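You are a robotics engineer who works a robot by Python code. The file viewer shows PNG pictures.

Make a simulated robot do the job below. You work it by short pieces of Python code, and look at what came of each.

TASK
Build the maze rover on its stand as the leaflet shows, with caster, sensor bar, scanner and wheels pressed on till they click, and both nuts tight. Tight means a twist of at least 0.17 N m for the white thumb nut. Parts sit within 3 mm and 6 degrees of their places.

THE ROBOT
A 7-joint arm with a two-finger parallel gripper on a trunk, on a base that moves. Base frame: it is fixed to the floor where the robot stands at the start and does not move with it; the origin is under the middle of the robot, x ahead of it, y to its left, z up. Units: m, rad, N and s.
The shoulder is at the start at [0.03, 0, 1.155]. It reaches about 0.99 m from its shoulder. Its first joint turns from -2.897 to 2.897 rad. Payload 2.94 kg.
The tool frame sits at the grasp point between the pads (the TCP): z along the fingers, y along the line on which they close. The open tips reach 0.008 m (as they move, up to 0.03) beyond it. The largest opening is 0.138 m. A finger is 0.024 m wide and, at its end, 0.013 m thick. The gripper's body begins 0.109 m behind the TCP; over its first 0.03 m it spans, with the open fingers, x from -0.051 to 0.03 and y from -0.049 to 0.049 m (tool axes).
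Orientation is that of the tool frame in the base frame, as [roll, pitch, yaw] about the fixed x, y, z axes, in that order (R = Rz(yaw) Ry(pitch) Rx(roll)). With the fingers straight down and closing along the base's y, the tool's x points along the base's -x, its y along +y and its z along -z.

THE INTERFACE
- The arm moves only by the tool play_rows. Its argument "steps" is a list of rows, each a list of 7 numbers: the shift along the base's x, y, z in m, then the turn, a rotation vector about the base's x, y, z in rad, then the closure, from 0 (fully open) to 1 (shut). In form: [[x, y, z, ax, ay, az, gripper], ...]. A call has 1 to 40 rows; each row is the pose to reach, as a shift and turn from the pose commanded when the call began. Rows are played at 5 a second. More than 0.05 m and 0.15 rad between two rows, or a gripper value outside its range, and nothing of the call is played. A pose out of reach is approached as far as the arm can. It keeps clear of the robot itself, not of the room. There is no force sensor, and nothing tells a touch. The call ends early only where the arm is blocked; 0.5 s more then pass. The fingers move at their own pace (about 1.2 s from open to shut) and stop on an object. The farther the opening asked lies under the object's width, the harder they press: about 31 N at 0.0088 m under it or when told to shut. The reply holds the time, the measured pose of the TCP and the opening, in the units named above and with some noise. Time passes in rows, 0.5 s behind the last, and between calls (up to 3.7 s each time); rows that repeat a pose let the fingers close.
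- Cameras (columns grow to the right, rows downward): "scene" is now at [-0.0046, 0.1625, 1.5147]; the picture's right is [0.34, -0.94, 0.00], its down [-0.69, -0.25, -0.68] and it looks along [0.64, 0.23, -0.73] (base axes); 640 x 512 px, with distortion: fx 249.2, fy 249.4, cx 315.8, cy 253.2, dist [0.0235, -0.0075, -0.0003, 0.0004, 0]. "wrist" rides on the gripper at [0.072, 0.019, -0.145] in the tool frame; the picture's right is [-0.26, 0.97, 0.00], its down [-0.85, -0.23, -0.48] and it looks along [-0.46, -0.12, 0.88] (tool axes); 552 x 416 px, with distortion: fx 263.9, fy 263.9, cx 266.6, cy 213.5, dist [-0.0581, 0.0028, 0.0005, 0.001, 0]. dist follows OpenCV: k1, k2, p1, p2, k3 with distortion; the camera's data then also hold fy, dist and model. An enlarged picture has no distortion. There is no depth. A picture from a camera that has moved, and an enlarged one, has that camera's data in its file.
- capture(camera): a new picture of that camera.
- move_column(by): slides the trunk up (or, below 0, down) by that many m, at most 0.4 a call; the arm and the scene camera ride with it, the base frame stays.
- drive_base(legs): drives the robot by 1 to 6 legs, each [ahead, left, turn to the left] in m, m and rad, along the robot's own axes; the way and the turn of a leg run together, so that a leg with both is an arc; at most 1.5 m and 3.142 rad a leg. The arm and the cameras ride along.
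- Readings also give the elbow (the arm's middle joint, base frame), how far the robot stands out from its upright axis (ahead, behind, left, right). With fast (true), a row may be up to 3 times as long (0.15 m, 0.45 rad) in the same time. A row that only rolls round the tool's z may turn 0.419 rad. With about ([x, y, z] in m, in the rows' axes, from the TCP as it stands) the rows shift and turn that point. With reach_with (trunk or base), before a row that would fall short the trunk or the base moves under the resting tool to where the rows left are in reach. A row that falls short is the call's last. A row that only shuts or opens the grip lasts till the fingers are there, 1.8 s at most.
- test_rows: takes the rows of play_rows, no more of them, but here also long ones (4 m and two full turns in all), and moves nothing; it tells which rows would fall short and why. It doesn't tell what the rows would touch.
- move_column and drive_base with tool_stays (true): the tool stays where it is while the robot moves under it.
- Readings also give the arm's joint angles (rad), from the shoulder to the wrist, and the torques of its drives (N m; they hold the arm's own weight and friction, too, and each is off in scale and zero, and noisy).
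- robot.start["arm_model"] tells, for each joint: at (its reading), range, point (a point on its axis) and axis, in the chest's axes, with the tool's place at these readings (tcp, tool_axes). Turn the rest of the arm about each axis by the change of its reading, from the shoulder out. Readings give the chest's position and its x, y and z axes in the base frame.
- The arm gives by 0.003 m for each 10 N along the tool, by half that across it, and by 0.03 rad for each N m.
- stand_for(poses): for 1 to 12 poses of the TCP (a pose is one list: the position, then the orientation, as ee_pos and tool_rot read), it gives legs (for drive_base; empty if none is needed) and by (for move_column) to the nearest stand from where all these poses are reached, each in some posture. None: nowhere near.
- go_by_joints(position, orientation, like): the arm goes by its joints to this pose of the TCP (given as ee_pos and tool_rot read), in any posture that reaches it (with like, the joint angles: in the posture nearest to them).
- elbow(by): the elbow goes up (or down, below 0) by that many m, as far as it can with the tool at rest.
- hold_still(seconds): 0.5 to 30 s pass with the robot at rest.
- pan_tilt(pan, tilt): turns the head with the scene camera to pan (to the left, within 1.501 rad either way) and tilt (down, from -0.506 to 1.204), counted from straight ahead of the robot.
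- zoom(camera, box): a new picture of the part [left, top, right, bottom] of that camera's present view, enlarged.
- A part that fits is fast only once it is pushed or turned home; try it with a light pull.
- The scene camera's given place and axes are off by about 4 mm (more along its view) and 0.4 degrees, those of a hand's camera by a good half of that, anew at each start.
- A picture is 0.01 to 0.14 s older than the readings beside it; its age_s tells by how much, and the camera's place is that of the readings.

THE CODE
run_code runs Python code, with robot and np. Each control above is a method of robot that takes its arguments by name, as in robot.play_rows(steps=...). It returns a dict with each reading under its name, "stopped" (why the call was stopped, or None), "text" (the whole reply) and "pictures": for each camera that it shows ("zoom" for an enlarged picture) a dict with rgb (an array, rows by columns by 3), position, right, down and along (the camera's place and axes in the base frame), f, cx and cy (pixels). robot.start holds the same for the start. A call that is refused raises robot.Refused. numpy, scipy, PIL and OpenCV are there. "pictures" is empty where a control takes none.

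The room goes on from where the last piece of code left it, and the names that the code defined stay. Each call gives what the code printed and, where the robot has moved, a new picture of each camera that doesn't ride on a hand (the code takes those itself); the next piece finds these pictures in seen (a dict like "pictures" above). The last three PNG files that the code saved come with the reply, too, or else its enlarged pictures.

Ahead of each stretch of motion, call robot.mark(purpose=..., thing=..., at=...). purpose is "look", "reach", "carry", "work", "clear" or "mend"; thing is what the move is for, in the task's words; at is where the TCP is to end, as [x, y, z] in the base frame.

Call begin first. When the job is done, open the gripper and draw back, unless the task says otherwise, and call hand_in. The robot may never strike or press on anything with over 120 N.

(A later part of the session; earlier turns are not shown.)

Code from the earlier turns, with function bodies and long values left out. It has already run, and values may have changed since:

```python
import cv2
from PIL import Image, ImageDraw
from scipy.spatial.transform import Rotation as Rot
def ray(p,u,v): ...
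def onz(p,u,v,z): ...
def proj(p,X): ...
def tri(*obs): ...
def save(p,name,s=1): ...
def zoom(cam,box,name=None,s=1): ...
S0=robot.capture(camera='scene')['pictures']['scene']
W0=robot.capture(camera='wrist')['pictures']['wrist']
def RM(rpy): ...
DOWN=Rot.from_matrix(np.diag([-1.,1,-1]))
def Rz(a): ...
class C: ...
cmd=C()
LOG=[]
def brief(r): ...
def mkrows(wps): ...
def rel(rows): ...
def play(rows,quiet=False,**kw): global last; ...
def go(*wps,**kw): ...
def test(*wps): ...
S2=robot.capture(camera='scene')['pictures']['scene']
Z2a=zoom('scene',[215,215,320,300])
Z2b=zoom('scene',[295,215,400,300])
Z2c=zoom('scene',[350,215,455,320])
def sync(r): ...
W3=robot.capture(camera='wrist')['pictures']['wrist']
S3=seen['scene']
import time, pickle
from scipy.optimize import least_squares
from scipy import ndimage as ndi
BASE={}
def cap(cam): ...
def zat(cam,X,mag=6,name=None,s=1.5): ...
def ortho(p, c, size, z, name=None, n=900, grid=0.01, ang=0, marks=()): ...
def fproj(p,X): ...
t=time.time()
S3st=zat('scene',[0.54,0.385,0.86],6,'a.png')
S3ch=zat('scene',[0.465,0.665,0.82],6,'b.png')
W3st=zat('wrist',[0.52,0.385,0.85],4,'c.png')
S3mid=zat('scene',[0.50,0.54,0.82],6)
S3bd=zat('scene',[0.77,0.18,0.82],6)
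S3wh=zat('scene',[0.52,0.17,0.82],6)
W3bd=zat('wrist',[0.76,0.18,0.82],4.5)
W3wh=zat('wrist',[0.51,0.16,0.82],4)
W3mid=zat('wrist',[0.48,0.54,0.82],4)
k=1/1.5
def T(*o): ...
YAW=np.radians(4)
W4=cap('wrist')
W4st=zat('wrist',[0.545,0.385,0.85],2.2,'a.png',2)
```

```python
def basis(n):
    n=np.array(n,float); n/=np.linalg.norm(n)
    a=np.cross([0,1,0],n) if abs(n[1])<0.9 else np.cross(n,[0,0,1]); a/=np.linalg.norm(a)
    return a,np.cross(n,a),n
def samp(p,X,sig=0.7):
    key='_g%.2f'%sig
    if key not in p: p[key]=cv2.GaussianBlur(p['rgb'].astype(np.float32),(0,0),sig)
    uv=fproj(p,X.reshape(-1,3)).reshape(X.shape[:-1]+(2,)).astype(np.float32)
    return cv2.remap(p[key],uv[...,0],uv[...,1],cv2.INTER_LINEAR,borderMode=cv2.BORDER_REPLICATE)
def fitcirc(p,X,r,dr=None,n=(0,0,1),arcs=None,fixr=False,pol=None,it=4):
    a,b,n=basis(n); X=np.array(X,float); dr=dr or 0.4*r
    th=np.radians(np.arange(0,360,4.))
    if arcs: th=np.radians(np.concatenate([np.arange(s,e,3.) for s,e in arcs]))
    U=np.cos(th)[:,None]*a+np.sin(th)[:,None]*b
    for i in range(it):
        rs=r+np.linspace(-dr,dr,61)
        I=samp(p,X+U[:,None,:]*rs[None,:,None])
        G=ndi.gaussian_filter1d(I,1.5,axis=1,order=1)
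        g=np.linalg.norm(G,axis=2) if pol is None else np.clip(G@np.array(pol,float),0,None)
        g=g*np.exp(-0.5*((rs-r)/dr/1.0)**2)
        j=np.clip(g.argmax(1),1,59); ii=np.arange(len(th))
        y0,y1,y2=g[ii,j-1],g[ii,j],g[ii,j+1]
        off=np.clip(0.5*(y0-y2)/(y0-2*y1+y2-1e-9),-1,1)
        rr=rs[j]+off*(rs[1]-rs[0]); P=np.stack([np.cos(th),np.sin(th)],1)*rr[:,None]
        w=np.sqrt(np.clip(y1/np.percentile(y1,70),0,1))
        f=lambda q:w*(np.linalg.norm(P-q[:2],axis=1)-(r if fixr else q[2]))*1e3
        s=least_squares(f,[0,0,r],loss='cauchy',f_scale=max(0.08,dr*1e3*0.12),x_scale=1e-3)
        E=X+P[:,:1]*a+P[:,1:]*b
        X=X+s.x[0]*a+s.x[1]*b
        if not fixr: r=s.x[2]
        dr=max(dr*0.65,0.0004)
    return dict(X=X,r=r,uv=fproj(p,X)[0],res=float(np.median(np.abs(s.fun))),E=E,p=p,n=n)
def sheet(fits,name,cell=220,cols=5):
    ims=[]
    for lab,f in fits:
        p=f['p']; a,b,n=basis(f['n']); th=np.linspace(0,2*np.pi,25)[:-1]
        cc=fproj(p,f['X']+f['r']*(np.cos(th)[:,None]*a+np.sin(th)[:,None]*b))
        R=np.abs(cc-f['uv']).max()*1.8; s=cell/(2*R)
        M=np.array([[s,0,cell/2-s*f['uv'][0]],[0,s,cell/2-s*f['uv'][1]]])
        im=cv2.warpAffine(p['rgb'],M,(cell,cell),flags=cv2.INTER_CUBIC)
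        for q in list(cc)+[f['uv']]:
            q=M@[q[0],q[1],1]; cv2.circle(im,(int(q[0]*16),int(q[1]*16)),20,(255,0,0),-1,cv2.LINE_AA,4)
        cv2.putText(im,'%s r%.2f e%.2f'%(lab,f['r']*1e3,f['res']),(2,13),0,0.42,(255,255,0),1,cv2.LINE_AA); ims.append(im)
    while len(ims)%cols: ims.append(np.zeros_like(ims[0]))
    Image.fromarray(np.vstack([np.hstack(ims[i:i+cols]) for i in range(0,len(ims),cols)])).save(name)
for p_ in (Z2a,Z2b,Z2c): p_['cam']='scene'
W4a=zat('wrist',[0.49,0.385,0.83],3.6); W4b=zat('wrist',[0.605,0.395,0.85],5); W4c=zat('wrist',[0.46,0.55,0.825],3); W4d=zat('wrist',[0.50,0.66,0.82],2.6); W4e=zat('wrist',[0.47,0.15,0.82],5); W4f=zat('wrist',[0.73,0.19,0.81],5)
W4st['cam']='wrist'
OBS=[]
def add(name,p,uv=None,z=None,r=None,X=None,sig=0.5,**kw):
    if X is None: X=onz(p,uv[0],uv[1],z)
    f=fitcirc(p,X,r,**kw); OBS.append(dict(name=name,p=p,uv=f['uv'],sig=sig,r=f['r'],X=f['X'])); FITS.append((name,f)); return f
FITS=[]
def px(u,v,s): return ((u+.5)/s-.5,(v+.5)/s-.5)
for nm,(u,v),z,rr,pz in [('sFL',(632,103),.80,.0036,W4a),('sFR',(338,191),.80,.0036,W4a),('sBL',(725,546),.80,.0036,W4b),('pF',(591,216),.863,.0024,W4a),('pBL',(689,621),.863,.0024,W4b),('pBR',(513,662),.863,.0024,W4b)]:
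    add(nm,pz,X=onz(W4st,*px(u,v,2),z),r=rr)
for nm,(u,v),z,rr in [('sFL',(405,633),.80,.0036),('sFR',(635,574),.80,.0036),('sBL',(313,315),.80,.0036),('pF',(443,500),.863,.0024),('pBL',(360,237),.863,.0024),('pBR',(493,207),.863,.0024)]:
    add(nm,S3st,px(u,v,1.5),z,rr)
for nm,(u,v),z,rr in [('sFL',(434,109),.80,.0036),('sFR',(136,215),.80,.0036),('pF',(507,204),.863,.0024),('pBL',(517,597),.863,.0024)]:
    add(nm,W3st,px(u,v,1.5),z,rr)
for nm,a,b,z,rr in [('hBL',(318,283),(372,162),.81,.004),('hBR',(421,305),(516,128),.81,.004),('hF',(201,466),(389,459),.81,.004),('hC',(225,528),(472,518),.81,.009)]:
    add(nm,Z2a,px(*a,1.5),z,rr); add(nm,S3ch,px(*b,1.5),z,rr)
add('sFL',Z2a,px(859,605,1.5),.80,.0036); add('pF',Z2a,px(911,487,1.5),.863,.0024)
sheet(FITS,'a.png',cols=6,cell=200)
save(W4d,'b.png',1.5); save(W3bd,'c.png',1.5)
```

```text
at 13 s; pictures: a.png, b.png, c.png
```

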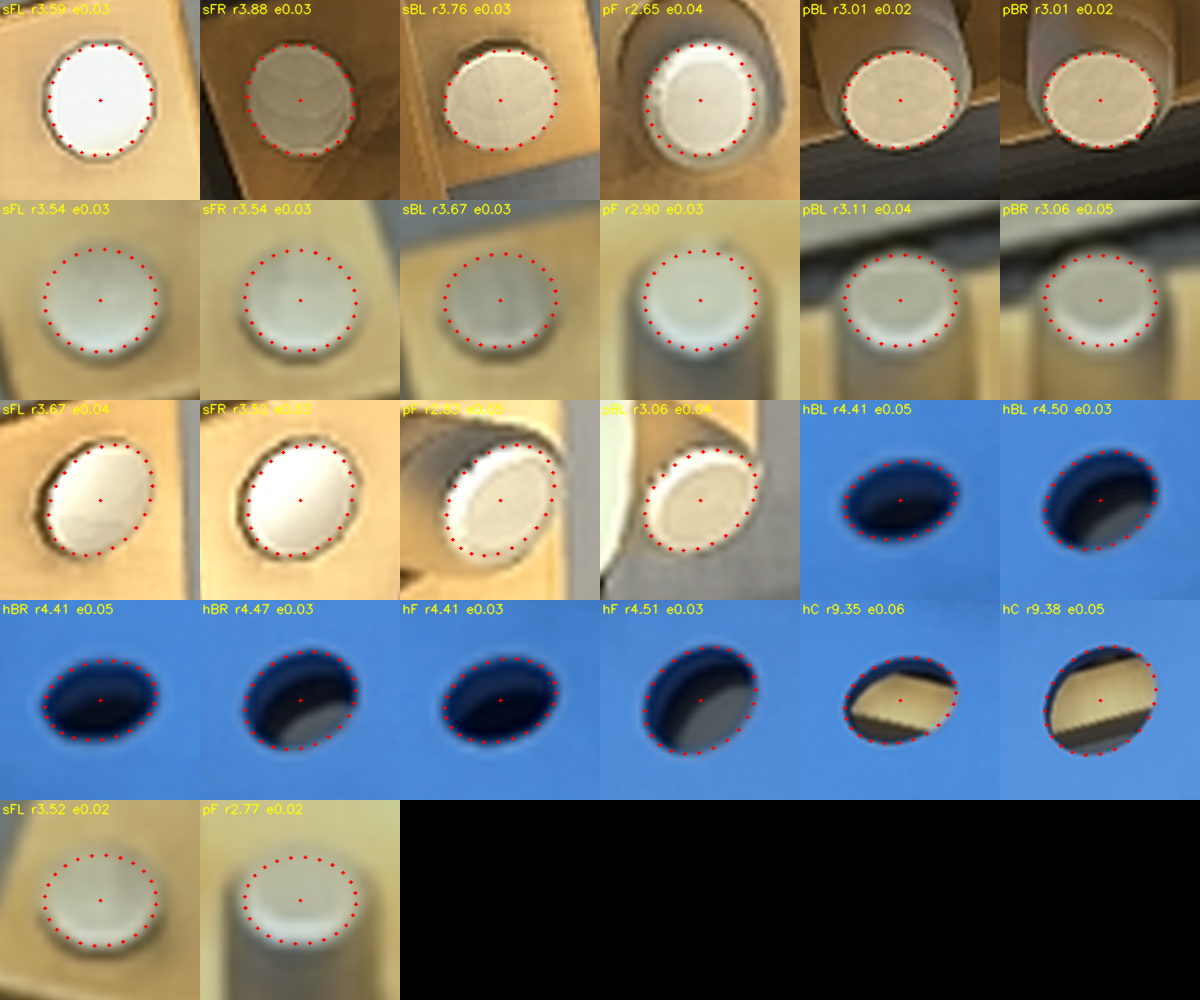

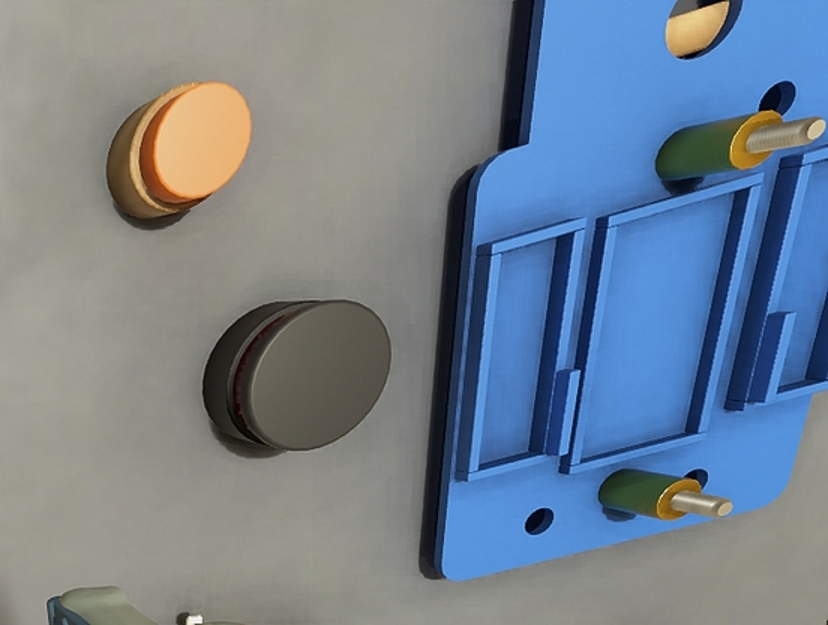

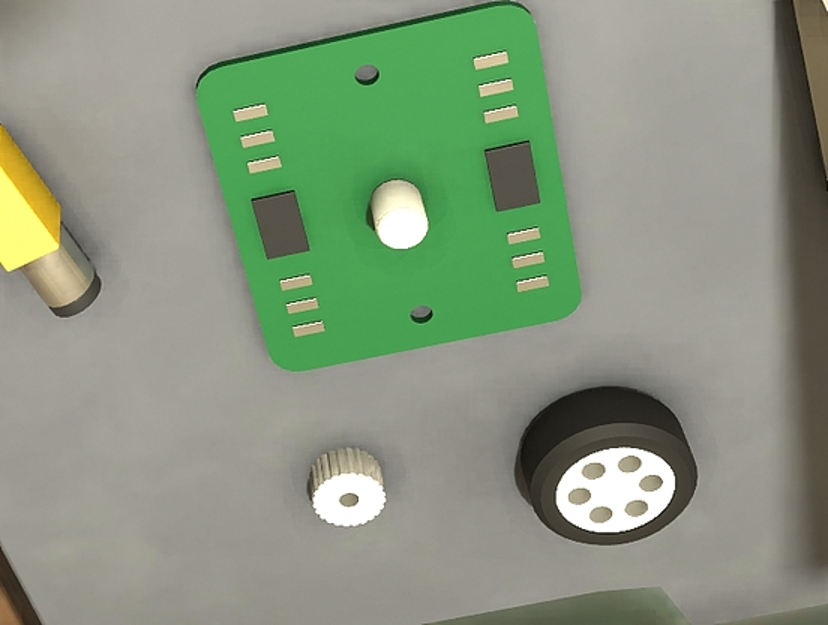

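```python
def campose(p): return np.array(p['position'],float),np.stack([p['right'],p['down'],p['along']],1)
def orth(M):
    u,s,vt=np.linalg.svd(M); return u@vt
def skey(p): return (p['cam'],)+tuple(np.round(np.r_[p['position'],p['along'],p['right']],5))
CAL={'scene':np.zeros(6),'wrist':np.zeros(6)}; STOP={}; PT={}
def corr(p,cal=None,stop=None,usestop=True):
    cal=CAL[p['cam']] if cal is None else cal
    if stop is None: stop=STOP.get(skey(p),np.zeros(6)) if usestop else np.zeros(6)
    o,M=campose(p); M=orth(M)
    o2=o+M@cal[:3]+stop[:3]; M2=Rot.from_rotvec(stop[3:]).as_matrix()@M@Rot.from_rotvec(cal[3:]).as_matrix()
    q=dict(p); q['position']=o2; q['right'],q['down'],q['along']=M2.T; q['raw']=p
    return q
EXTRA=[]
def BA(verbose=True,sp=0.0004,sr=0.001):
    names=sorted({o['name'] for o in OBS}); names=[n for n in names if len({skey(o['p']) for o in OBS if o['name']==n})>1]
    obs=[o for o in OBS if o['name'] in names]; stops=sorted({skey(o['p']) for o in obs})
    X0=[PT[n] if n in PT else tri(*[(o['p'],*o['uv']) for o in obs if o['name']==n])[0] for n in names]
    ni={n:i for i,n in enumerate(names)}; si={s:i for i,s in enumerate(stops)}
    S=[si[skey(o['p'])] for o in obs]; N=[ni[o['name']] for o in obs]
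    rep={}
    for o,s in zip(obs,S): rep[s]=o['p']
    base=[(campose(rep[s])[0],orth(campose(rep[s])[1]),rep[s]['cam']) for s in range(len(stops))]
    xy=[]
    for o in obs:
        oo,d=ray(o['p'],*o['uv']); c=np.linalg.solve(campose(o['p'])[1],d); xy.append(c[:2]/c[2])
    xy=np.array(xy); ws=np.array([o['p']['f']/o['sig'] for o in obs]); S=np.array(S); N=np.array(N)
    ns=len(stops)
    def unpack(x): return {'scene':x[:6],'wrist':x[6:12]},x[12:12+6*ns].reshape(-1,6),x[12+6*ns:].reshape(-1,3)
    def f(x):
        cal,st,X=unpack(x); Rs=Rot.from_rotvec(st[:,3:]).as_matrix(); Rc={c:Rot.from_rotvec(cal[c][3:]).as_matrix() for c in cal}
        O=np.array([b[0]+b[1]@cal[b[2]][:3] for b in base])+st[:,:3]; M=np.array([Rs[i]@b[1]@Rc[b[2]] for i,b in enumerate(base)])
        c=np.einsum('nij,ni->nj',M[S],X[N]-O[S])
        e=((c[:,:2]/c[:,2:]-xy)*ws[:,None]).ravel()
        pri=[cal['scene'][:3]/[.003,.003,.005],cal['scene'][3:]/.005,cal['wrist'][:3]/[.002,.002,.003],cal['wrist'][3:]/.003,(st[:,:3]/sp).ravel(),(st[:,3:]/sr).ravel()]
        return np.concatenate([e]+pri+[g(cal,dict(zip(names,X))) for g in EXTRA])
    x0=np.r_[CAL['scene'],CAL['wrist'],np.concatenate([STOP.get(s,np.zeros(6)) for s in stops]),np.ravel(X0)]
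    s=least_squares(f,x0,x_scale=1e-3,loss='soft_l1',f_scale=2.5)
    cal,st,X=unpack(s.x); CAL.update({c:v.copy() for c,v in cal.items()}); STOP.update(dict(zip(stops,st))); PT.update(dict(zip(names,X)))
    sd=np.sqrt(np.diag(np.linalg.inv(s.jac.T@s.jac))); e=s.fun[:2*len(obs)].reshape(-1,2)
    print('rms/sig',np.sqrt((e**2).mean()).round(2),'bad',[(o['name'],o['p']['cam'],si[skey(o['p'])],np.round(ee,1)) for o,ee in zip(obs,e) if np.abs(ee).max()>3])
    for i,c in enumerate(('scene','wrist')): print(c,'mm',np.round(cal[c][:3]*1e3,2),'deg',np.round(np.degrees(cal[c][3:]),3),'sd',np.round(sd[6*i:6*i+3]*1e3,2),np.round(np.degrees(sd[6*i+3:6*i+6]),3))
    if verbose:
        for s_,v in zip(stops,st): print('  stop',si[s_],s_[0],np.round(s_[1:4],3),np.round(v[:3]*1e3,2),np.round(np.degrees(v[3:]),3))
        for i,n in enumerate(names): print('  ',n,np.round(X[i],4),np.round(sd[12+6*ns+3*i:15+6*ns+3*i]*1e3,2))
FITS=[]
add('hBR',W4d,px(539,521,1.5),.81,.0044); add('postF',W4d,px(817,128,1.5),.85,.0022,sig=1);add('postB',W4d,px(724,509,1.5),.85,.0022,sig=1)
add('postB',Z2a,px(349,241,1.5),.85,.0022,sig=1);add('postF',Z2a,px(242,408,1.5),.85,.0022,sig=1);add('postB',S3ch,px(412,106,1.5),.85,.0022,sig=1);add('postF',S3ch,px(430,378,1.5),.85,.0022,sig=1)
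add('cast',W4d,px(205,141,1.5),.825,.012,dr=.002,sig=1);add('cast',W3mid,px(538,118,1.5),.825,.012,dr=.002,sig=1);add('cast',S3mid,px(534,571,1.5),.825,.012,dr=.002,sig=1);add('cast',Z2a,px(546,596,1.5),.825,.012,dr=.002,sig=1)
add('bF',W3bd,px(367,74,1.5),.80,.0035);add('bB',W3bd,px(421,314,1.5),.80,.0035);add('nut1',W3bd,px(349,499,1.5),.812,.003)
BA()
save(S3bd,'b.png',1.5); save(Z2c,'c.png',1.5); sheet(FITS,'a.png',cols=7,cell=170)
```

```text
rms/sig 0.16 bad []
scene mm [-0.39 -0.69  4.21] deg [-0.242  0.255 -0.057] sd [2.11 2.14 2.9 ] [0.154 0.149 0.145]
wrist mm [ 0.27 -0.73 -1.94] deg [-0.062  0.148  0.136] sd [1.46 1.58 2.39] [0.136 0.124 0.125]
  stop 0 scene [0.001 0.227 1.515] [-0.01 -0.02 -0.05] [-0.021  0.014  0.   ]
  stop 1 scene [0.156 0.469 1.505] [0.05 0.01 0.03] [ 0.003 -0.012 -0.006]
  stop 2 wrist [0.395 0.185 1.244] [ 0.13 -0.04  0.08] [-0.001 -0.022 -0.008]
  stop 3 wrist [0.447 0.4   1.121] [-0.18  0.05 -0.07] [0.018 0.011 0.002]
   cast [0.4267 0.5256 0.8289] [1.66 1.78 2.84]
   hBL [0.5537 0.6985 0.8115] [2.21 2.38 3.63]
   hBR [0.5575 0.651  0.8109] [1.89 2.15 3.12]
   hC [0.4235 0.665  0.8117] [1.84 2.15 3.27]
   hF [0.4475 0.6906 0.8119] [1.91 2.26 3.39]
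   pBL [0.5994 0.4125 0.8677] [1.73 1.64 2.7 ]
   pBR [0.6048 0.3645 0.8646] [3.76 1.78 5.92]
   pF [0.4929 0.4047 0.8678] [1.62 1.56 2.62]
   postB [0.5508 0.6744 0.8485] [1.92 2.24 3.05]
   postF [0.4555 0.6675 0.8486] [1.77 2.13 2.9 ]
   sBL [0.6121 0.4304 0.8048] [2.17 1.72 3.74]
   sFL [0.4791 0.4209 0.805 ] [1.65 1.62 2.75]
   sFR [0.4849 0.3395 0.8048] [1.65 1.57 2.7 ]
at 13 s; pictures: b.png, c.png, a.png
```

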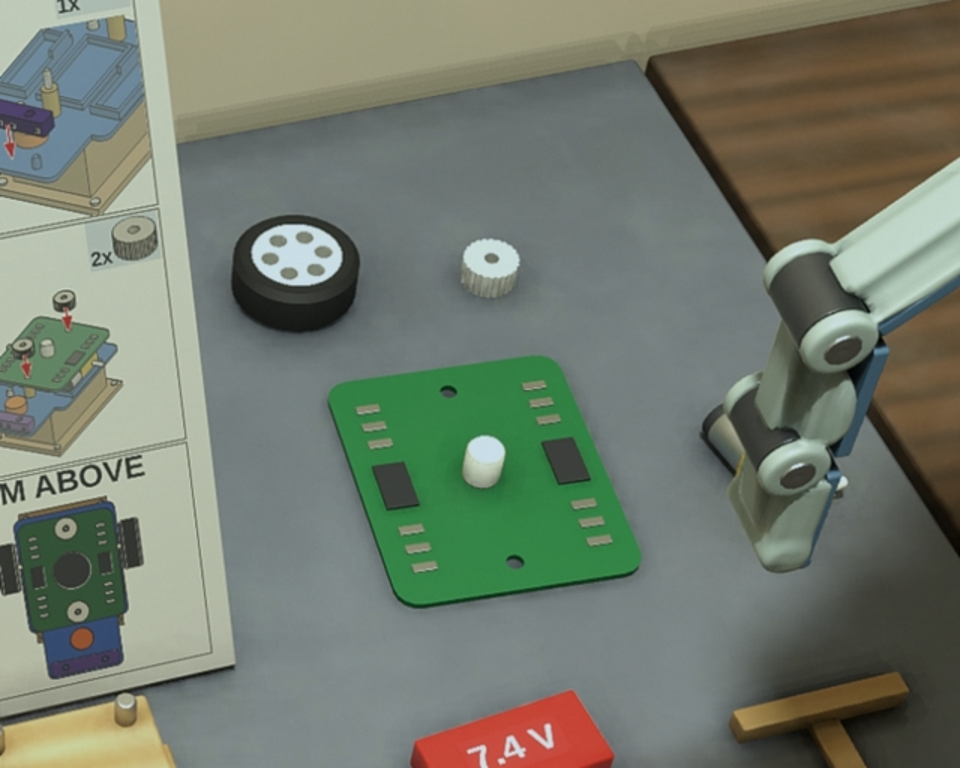

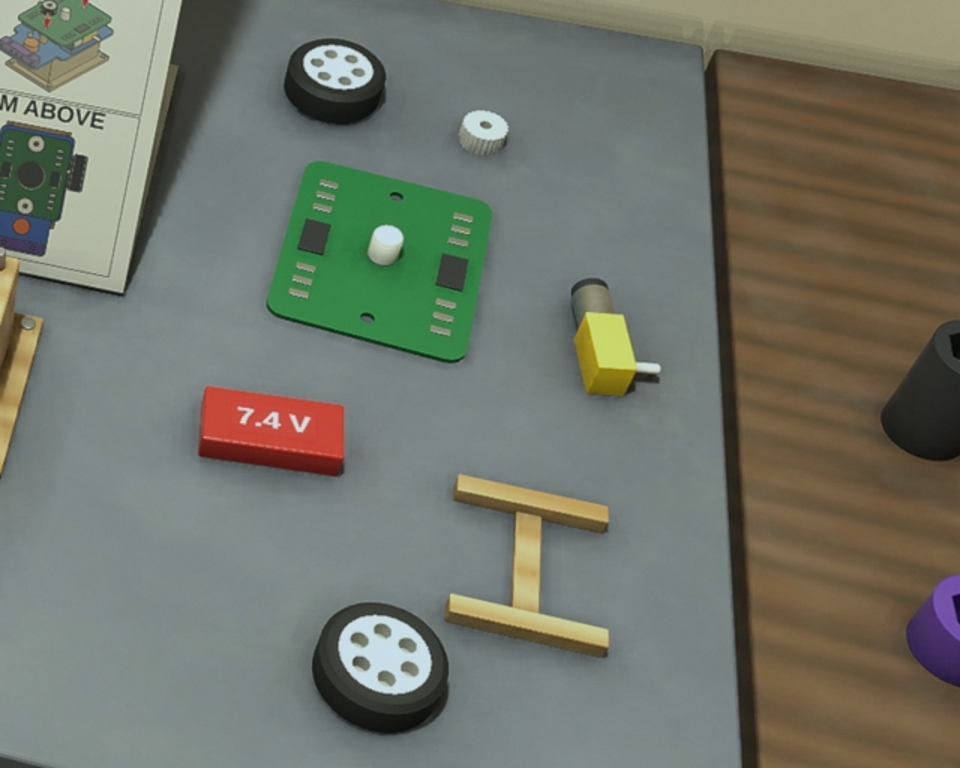

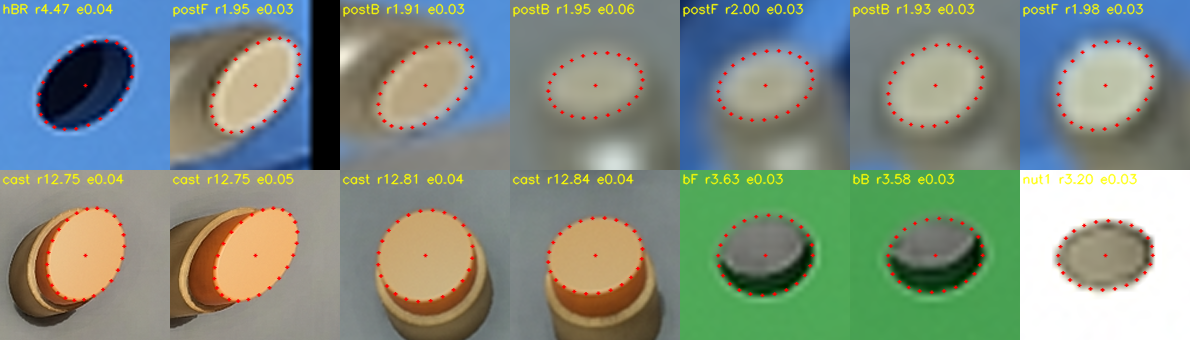

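```python
FITS=[]
add('bF',S3bd,px(515,561,1.5),.803,.0035);add('bB',S3bd,px(448,391,1.5),.803,.0035);add('nut1',S3bd,px(492,258,1.5),.815,.003)
add('bF',Z2c,px(367,318,1.5),.803,.0035);add('bB',Z2c,px(396,196,1.5),.803,.0035);add('nut1',Z2c,px(485,125,1.5),.815,.003)
BA(False)
for pz in (W3wh,S3wh,Z2c,W4e):
    q=corr(pz); X=onz(corr(Z2c),*px(385,654,1.5),.818); f=fitcirc(q,X,.018,dr=.003,pol=[-1,-1,-1]); FITS.append(('wh1',f)); OBS.append(dict(name='wh1',p=pz,uv=f['uv'],sig=.7))
for pz in (W3bd,S3bd,Z2c):
    q=corr(pz); X=onz(corr(Z2c),*px(338,64,1.5),.818); f=fitcirc(q,X,.018,dr=.003,pol=[-1,-1,-1]); FITS.append(('wh2',f)); OBS.append(dict(name='wh2',p=pz,uv=f['uv'],sig=.7))
def addc(name,pz,X=None,r=.004,sig=.5,**kw):
    f=fitcirc(corr(pz),PT[name] if X is None else X,r,**kw); FITS.append((name,f)); OBS.append(dict(name=name,p=pz,uv=f['uv'],sig=sig)); return f
addc('bB',W4f,r=.0036)
BA()
sheet(FITS,'a.png',cols=7,cell=170)
FL4=zoom('wrist',[335,140,455,230],'b.png',2); FR4=zoom('wrist',[110,190,230,280],'c.png',2)
FL4['cam']=FR4['cam']='wrist'; r4=last
```

```text
rms/sig 0.16 bad []
scene mm [-1.68 -0.74  3.61] deg [-0.22   0.324 -0.062] sd [1.74 1.93 2.74] [0.137 0.134 0.133]
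wrist mm [ 0.6  -0.44 -1.77] deg [-0.06   0.172  0.125] sd [1.37 1.52 2.36] [0.127 0.123 0.121]
rms/sig 0.19 bad []
scene mm [-2.   -0.79  3.78] deg [-0.217  0.346 -0.046] sd [1.63 1.84 2.62] [0.127 0.124 0.129]
wrist mm [ 0.87 -0.38 -1.9 ] deg [-0.077  0.134  0.122] sd [1.29 1.48 2.35] [0.121 0.111 0.119]
  stop 0 scene [0.001 0.227 1.515] [-0.1  -0.03  0.04] [-0.023  0.013 -0.01 ]
  stop 1 scene [0.156 0.469 1.505] [ 0.12  0.   -0.07] [ 0.004 -0.013  0.002]
  stop 2 wrist [0.395 0.185 1.244] [ 0.22 -0.04 -0.02] [ 0.01  -0.01  -0.006]
  stop 3 wrist [0.447 0.4   1.121] [-0.25  0.07  0.04] [ 0.007 -0.002  0.002]
   bB [0.782  0.1845 0.8   ] [2.12 1.61 2.9 ]
   bF [0.6867 0.1855 0.7999] [2.03 1.53 2.94]
   cast [0.4272 0.5261 0.8288] [1.61 1.69 2.72]
   hBL [0.5544 0.6989 0.8115] [2.11 2.18 3.42]
   hBR [0.558  0.6513 0.8112] [1.8  1.99 2.89]
   hC [0.4241 0.6655 0.8116] [1.78 1.99 3.11]
   hF [0.4481 0.6911 0.8118] [1.85 2.08 3.22]
   nut1 [0.848  0.1458 0.8088] [2.64 1.68 3.24]
   pBL [0.6    0.4129 0.8678] [1.67 1.54 2.63]
   pBR [0.6056 0.3648 0.8642] [3.37 1.64 5.27]
   pF [0.4935 0.4051 0.8677] [1.56 1.48 2.57]
   postB [0.5512 0.6747 0.8487] [1.83 2.06 2.86]
   postF [0.456  0.6679 0.8487] [1.71 1.97 2.74]
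   sBL [0.6125 0.4307 0.8053] [2.01 1.62 3.36]
   sFL [0.4796 0.4213 0.8049] [1.6  1.55 2.67]
   sFR [0.4854 0.3398 0.8049] [1.61 1.48 2.65]
   wh1 [0.4756 0.1488 0.8185] [1.66 1.42 2.67]
   wh2 [0.8577 0.2332 0.8183] [2.64 1.71 3.23]
at 13 s; pictures: a.png, b.png, c.png
```

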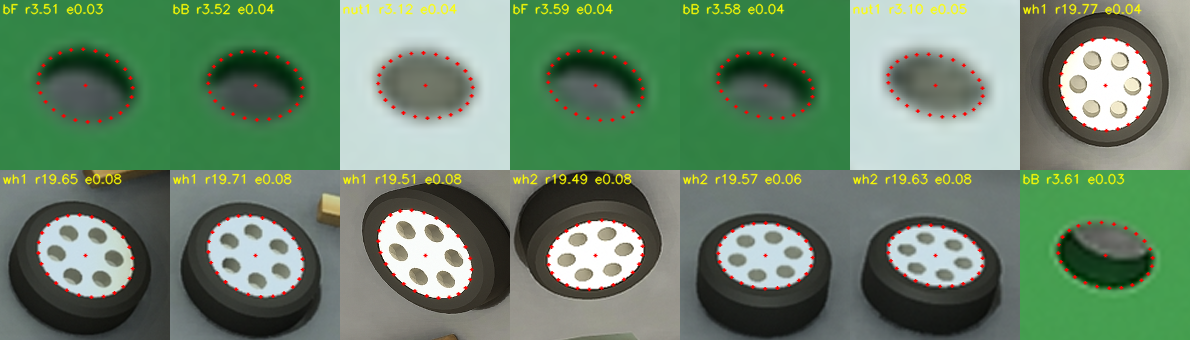

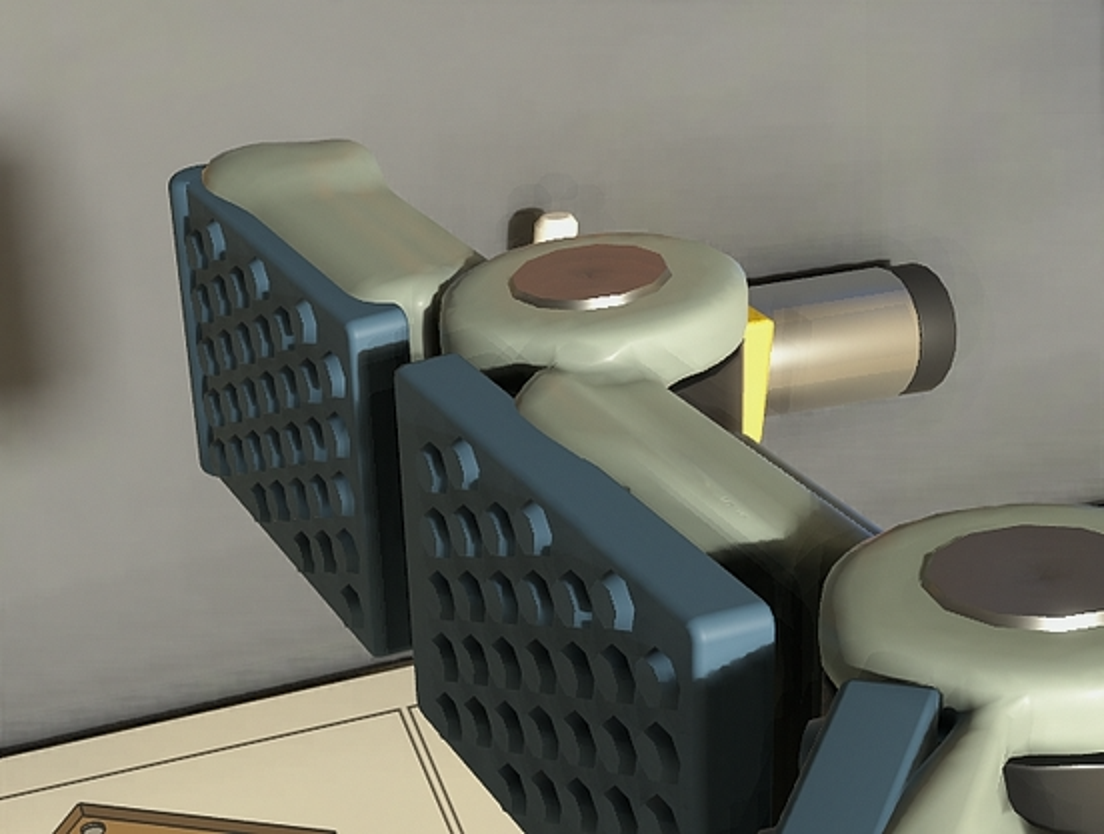

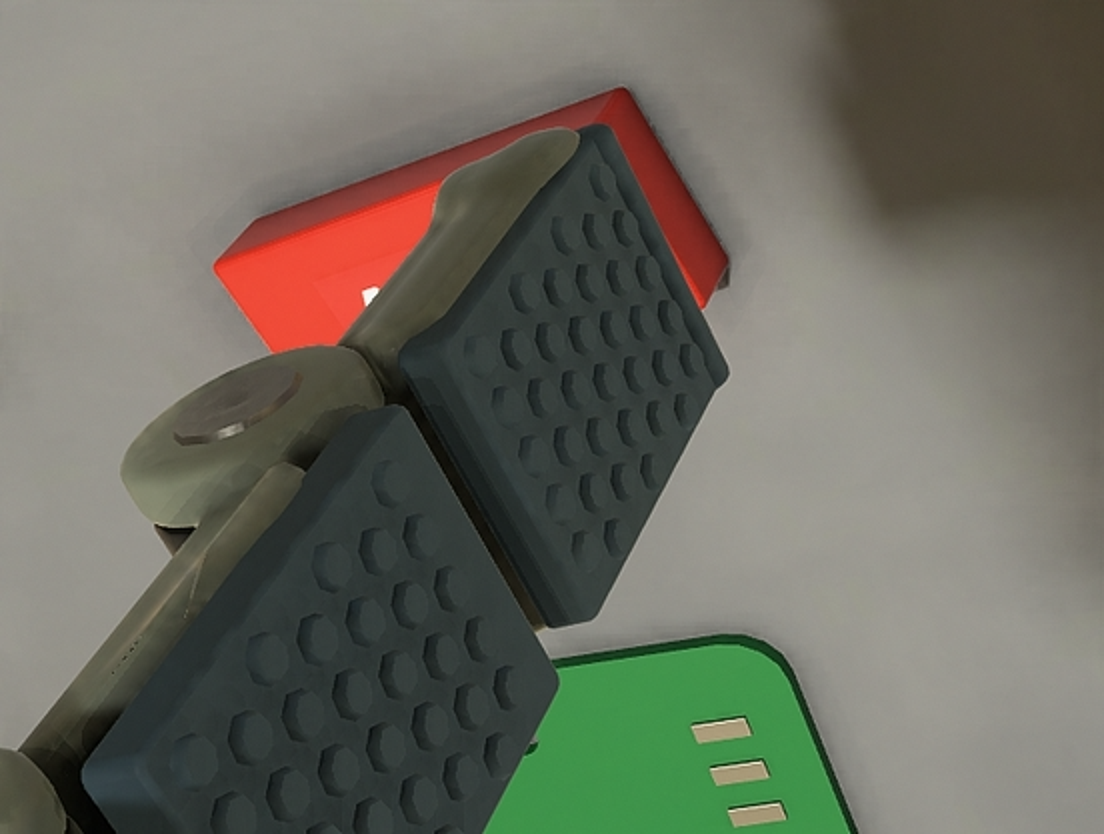

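```python
HE=[(robot.start['pictures']['wrist'],robot.start['ee_pos'],robot.start['tool_rot']),(W3,[0.4678,0.1654,1.0995],[-3.141,-0.002,3.141]),(W4,r4['ee_pos'],r4['tool_rot'])]
def he():
    global tCAM,MCAM
    ts=[];Ms=[]
    for p,e,rr in HE:
        R=RM(rr).as_matrix(); o,M=campose(p); ts.append(R.T@(o-np.array(e))); Ms.append(R.T@M)
    tCAM=np.mean(ts,0); MCAM=orth(np.mean(Ms,0)); return np.array(ts)
print(he(),tCAM,'\n',MCAM)
def toolpose(p,usestop=True):
    p=p.get('raw',p); o,M=campose(p); R=orth(M)@MCAM.T; t=o-R@tCAM
    st=STOP.get(skey(p),np.zeros(6)) if usestop else np.zeros(6)
    Rs=Rot.from_rotvec(st[3:]).as_matrix()
    return o+st[:3]+Rs@(t-o),Rot.from_matrix(Rs@R)
def intool(p,cal=None):
    p=p.get('raw',p); cal=CAL['wrist'] if cal is None else cal
    q=dict(p); q['position']=tCAM+MCAM@cal[:3]; q['right'],q['down'],q['along']=(MCAM@Rot.from_rotvec(cal[3:]).as_matrix()).T; q['raw']=p
    return q
def onplane(p,u,v,n,d):
    o,dd=ray(p,u,v); n=np.array(n,float); return o+dd*(d-o@n)/(dd@n)
g=0.1238/2
for cal in (np.zeros(6),CAL['wrist']):
    print('cal',cal)
    for nm,uv in dict(tip_near=(168,178),tip_far=(201,470),top_near=(347,322),top_far=(372,655),mid_tip_near=(396,372),mid_tip_far=(417,705),mid_top_near=(692,625)).items():
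        print('L',nm,onplane(intool(FL4,cal),*px(*uv,2),[0,1,0],g)*1e3)
    for nm,uv in dict(tip_near=(608,126),tip_far=(731,378),top_near=(440,345),top_far=(596,620),mid_tip_near=(404,406),mid_tip_far=(559,682),mid_top_near=(135,768)).items():
        print('R',nm,onplane(intool(FR4,cal),*px(*uv,2),[0,1,0],-g)*1e3)
```

```text
[[ 0.0722  0.019  -0.1451]
 [ 0.073   0.0194 -0.1449]
 [ 0.0715  0.0184 -0.1441]] [ 0.0722  0.0189 -0.1447] 
 [[-0.2617 -0.8485 -0.4599]
 [ 0.9651 -0.2299 -0.1251]
 [ 0.0005 -0.4766  0.8791]]
cal [0. 0. 0. 0. 0. 0.]
L tip_near [ 8.6123 61.9    27.2451]
L tip_far [-16.353   61.9     27.4021]
L top_near [ 10.9065  61.9    -10.9213]
L top_far [-13.0154  61.9    -10.63  ]
L mid_tip_near [ 10.665   61.9    -18.7527]
L mid_tip_far [-12.4424  61.9    -18.3648]
L mid_top_near [ 12.1628  61.9    -53.6413]
R tip_near [ 12.8696 -61.9     15.2174]
R tip_far [-10.5357 -61.9     15.2351]
R top_near [ 13.7716 -61.9    -18.0013]
R top_far [ -9.1477 -61.9    -17.5986]
R mid_tip_near [ 13.3416 -61.9    -24.4347]
R mid_tip_far [ -8.6657 -61.9    -24.6487]
R mid_top_near [ 13.9767 -61.9    -57.5049]
cal [ 0.0009 -0.0004 -0.0019 -0.0013  0.0023  0.0021]
L tip_near [11.4882 61.9    19.3314]
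L tip_far [-12.6163  61.9     19.5026]
L top_near [ 13.6431  61.9    -17.1667]
L top_far [ -9.5045  61.9    -16.8822]
L mid_tip_near [ 13.3971  61.9    -24.6761]
L mid_tip_far [ -8.9724  61.9    -24.3018]
L mid_top_near [ 14.7947  61.9    -58.2164]
R tip_near [ 12.4253 -61.9     16.8569]
R tip_far [-11.4073 -61.9     16.7889]
R top_near [ 13.4797 -61.9    -17.1304]
R top_far [ -9.8352 -61.9    -16.7959]
R mid_tip_near [ 13.0686 -61.9    -23.7063]
R mid_tip_far [ -9.311  -61.9    -23.9973]
R mid_top_near [ 13.8492 -61.9    -57.4563]
at 13 s; pictures: none, as the robot has not moved
```

```python
YAW=np.radians(4.2); RY=Rz(YAW)*DOWN
U=np.array([np.cos(YAW),np.sin(YAW),0]); V=np.array([-np.sin(YAW),np.cos(YAW),0]); Z=np.array([0,0,1.])
ch0=(PT['postF']+PT['postB'])/2; ch0[2]=0
tgt=ch0-0.012*U
test((tgt+0.90*Z,RY,0.06),(tgt+0.824*Z,RY,0.06))
ortho(corr(S3ch),ch0-0.02*U,0.22,0.8116,'a.png',ang=YAW,n=1000)
```

```text
every row is in reach
at 13 s; pictures: scene, a.png
```

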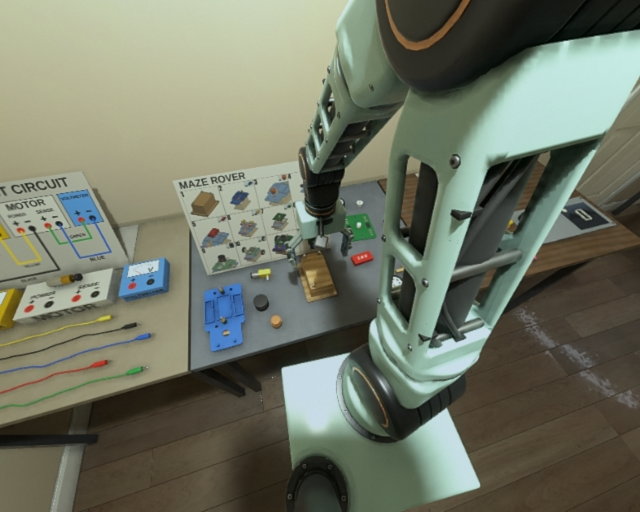

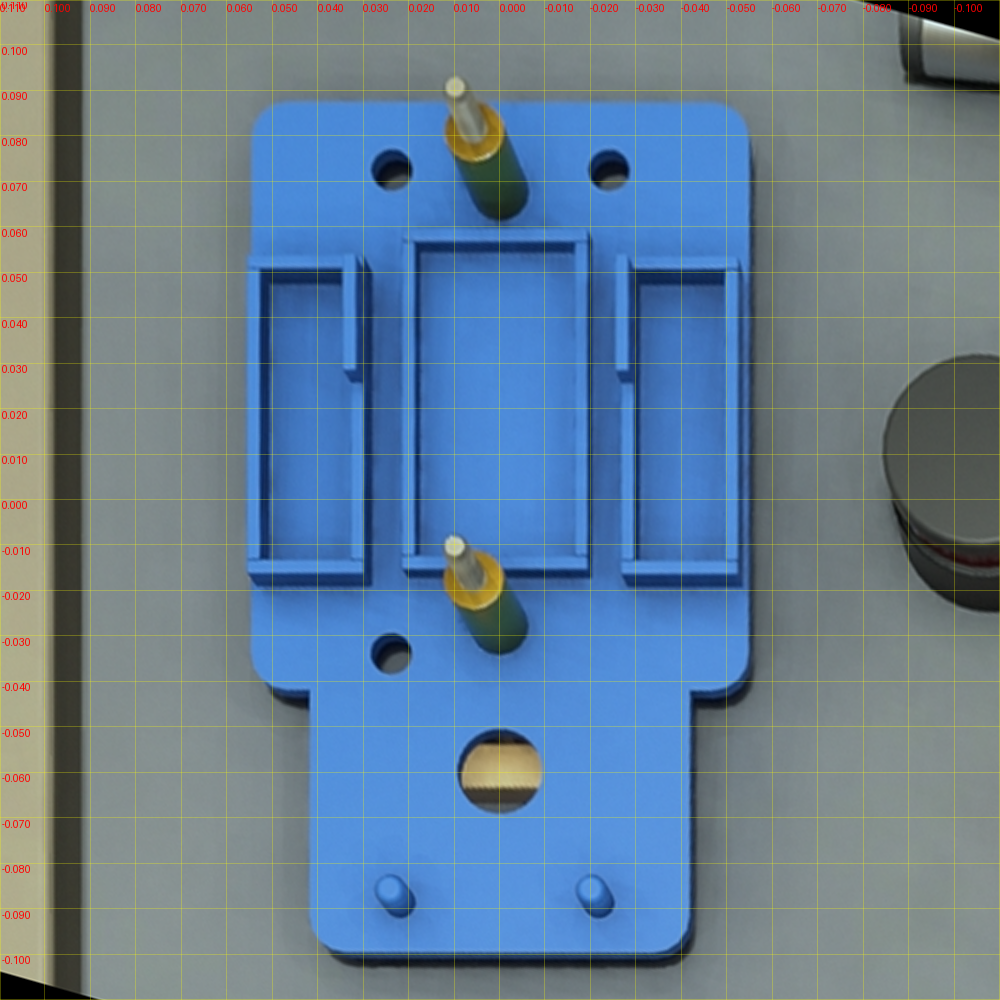

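```python
r=go(([0.505,0.55,0.96],RY,0.09),(tgt+0.92*Z-0.02*V,RY,0.07),(tgt+0.885*Z,RY,0.07,0.03))
W5=cap('wrist'); save(W5,'w.png',2); r5=r
HE.append((W5,r['ee_pos'],r['tool_rot'])); print(he()); print(toolpose(W5)[0])
FITS=[]
def look(names,rs,mag=5,cam='wrist',sig=.5,**kw):
    for n,rr in zip(names,rs):
        pz=zat(cam,PT[n],mag); addc(n,pz,r=rr,sig=sig,**kw)
look(['hBL','hBR','hF','postF','postB'],[.0045,.0045,.0045,.002,.002])
look(['hC'],[.0094],mag=4)
sheet(FITS,'a.png',cols=6,cell=200)
BA()
```

```text
t 15.0 pos [0.4915, 0.6691, 0.8851] err mm [-0.2 -1.4  0.1] rot err deg [0.03 0.12 0.13] gap 0.1281 stopped None
   q [-0.813, 0.579, 0.01, 2.009, -0.009, 0.555, 0.756] tau [-0.07, -16.71, 0.03, -5.38, 0.01, -0.08, -0.08]
   extra {"joints allow a turn about the tool's z of": [3.142, -4.712]}
[[ 0.0722  0.019  -0.1451]
 [ 0.073   0.0194 -0.1449]
 [ 0.0715  0.0184 -0.1441]
 [ 0.0712  0.0205 -0.1454]]
Traceback (most recent call last):
  File "code20", line 4, in <module>
    HE.append((W5,r['ee_pos'],r['tool_rot'])); print(he()); print(toolpose(W5)[0])
                                                                  ~~~~~~~~^^^^
  File "code18", line 12, in toolpose
    st=STOP.get(skey(p),np.zeros(6)) if usestop else np.zeros(6)
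                ~~~~^^^
  File "code16", line 5, in skey
    def skey(p): return (p['cam'],)+tuple(np.round(np.r_[p['position'],p['along'],p['right']],5))
                         ~^^^^^^^
KeyError: 'cam'
at 15 s; pictures: scene, w.png
```

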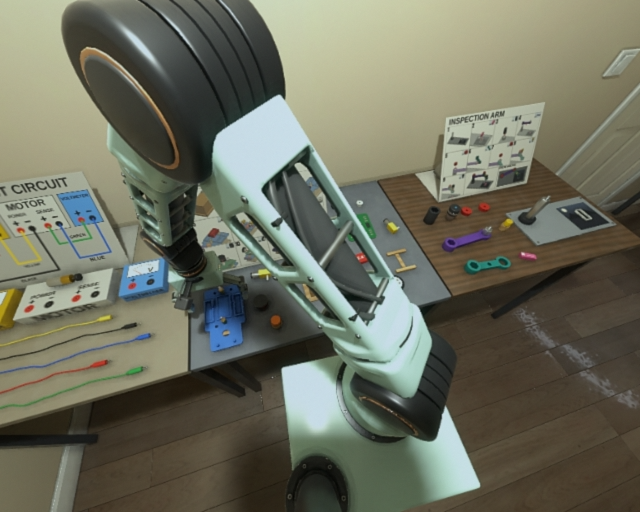

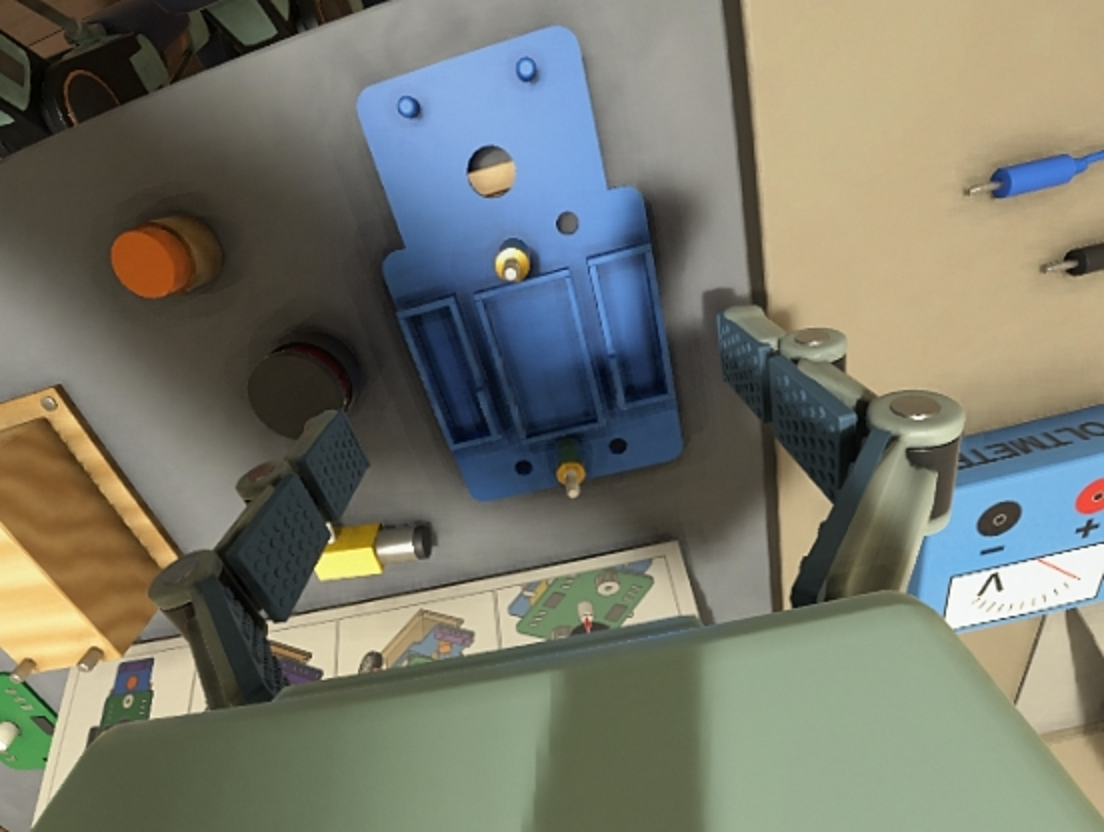

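```python
def cap(cam):
    p=robot.capture(camera=cam)['pictures'][cam]; p['cam']=cam; BASE[cam]=p; return p
def zat(cam,X,mag=6,name=None,s=1.5):
    p=BASE.get(cam)
    if p is None or p.get('t')!=len(LOG): p=cap(cam); p['t']=len(LOG)
    H,W=p['rgb'].shape[:2]
    u,v=fproj(corr(p),X)[0]; w=W/mag; h=H/mag
    l=float(np.clip(u-w/2,0,W-w)); t=float(np.clip(v-h/2,0,H-h))
    z=robot.zoom(camera=cam,box=[int(round(l)),int(round(t)),int(round(l+w)),int(round(t+h))])['pictures']['zoom']
    z['cam']=cam
    if name: save(z,name,s)
    return z
W5['cam']=W4['cam']=W3['cam']=W0['cam']='wrist'; S3['cam']=S2['cam']=S0['cam']='scene'
print(toolpose(W5)[0],cmd.p,toolpose(W4,False)[0])
FITS=[]
def look(names,rs,mag=5,cam='wrist',sig=.5,**kw):
    for n,rr in zip(names,rs):
        pz=zat(cam,PT[n],mag); addc(n,pz,r=rr,sig=sig,**kw)
look(['hBL','hBR','hF','postF','postB','sFL','pBL','pBR'],[.0045,.0045,.0045,.002,.002,.0036,.003,.003])
look(['hC','cast'],[.0094,.0128],mag=4,dr=.002)
sheet(FITS,'a.png',cols=5,cell=200)
BA()
W5ch=zat('wrist',ch0+0.81*Z,2.2); W5no=zat('wrist',ch0+0.81*Z-0.09*U,2.6,'b.png',2); W5mo=zat('wrist',[0.6,0.53,0.81],4,'c.png',1.5)
FL5=zoom('wrist',[335,140,455,230]); FR5=zoom('wrist',[100,190,220,280]); FL5['cam']=FR5['cam']='wrist'
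```

```text
[0.4921 0.6704 0.8856] [0.4917 0.6705 0.885 ] [0.5191 0.3841 0.9756]
rms/sig 1.37 bad [('postB', 'scene', 1, array([ 3.9, -0.5])), ('sFL', 'wrist', 3, array([ -0.3, -10.6])), ('pBL', 'wrist', 3, array([1.8, 5.1]))]
scene mm [-0.05 -2.65  1.63] deg [-0.428  0.213 -0.115] sd [1.44 1.87 2.26] [0.123 0.091 0.092]
wrist mm [ 0.73 -1.37 -0.64] deg [-0.086  0.099  0.109] sd [1.27 1.53 2.26] [0.118 0.082 0.079]
  stop 0 scene [0.001 0.227 1.515] [-0.03 -0.   -0.05] [-0.033  0.014  0.005]
  stop 1 scene [0.156 0.469 1.505] [ 0.08 -0.02  0.06] [ 0.014 -0.012 -0.009]
  stop 2 wrist [0.395 0.185 1.244] [ 0.2   0.02 -0.03] [-0.001 -0.016  0.019]
  stop 3 wrist [0.419 0.684 1.031] [ 0.03  0.06 -0.05] [-0.015  0.    -0.029]
  stop 4 wrist [0.447 0.4   1.121] [-0.28 -0.05  0.07] [0.028 0.004 0.004]
   bB [0.7816 0.1843 0.7985] [1.94 1.44 2.65]
   bF [0.6864 0.1852 0.7983] [1.94 1.39 2.71]
   cast [0.4272 0.5269 0.8253] [1.54 1.35 2.37]
   hBL [0.5552 0.7016 0.8066] [1.68 1.44 2.56]
   hBR [0.5587 0.6535 0.8065] [1.6  1.43 2.45]
   hC [0.4236 0.6678 0.8072] [1.56 1.4  2.42]
   hF [0.4479 0.6938 0.8072] [1.57 1.41 2.46]
   nut1 [0.8487 0.1456 0.8062] [2.41 1.48 2.98]
   pBL [0.5989 0.4124 0.867 ] [1.58 1.36 2.43]
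   pBR [0.6049 0.3646 0.8635] [1.6  1.36 2.44]
   pF [0.4931 0.4048 0.866 ] [1.54 1.32 2.37]
   postB [0.5503 0.6741 0.8475] [1.6  1.41 2.45]
   postF [0.4559 0.6682 0.8467] [1.54 1.39 2.41]
   sBL [0.6139 0.4307 0.8005] [1.91 1.4  3.09]
   sFL [0.4794 0.421  0.8031] [1.58 1.34 2.39]
   sFR [0.4851 0.3394 0.803 ] [1.6  1.34 2.42]
   wh1 [0.4753 0.1481 0.8167] [1.67 1.33 2.43]
   wh2 [0.8586 0.2332 0.8156] [2.41 1.5  2.98]
at 15 s; pictures: a.png, b.png, c.png
```

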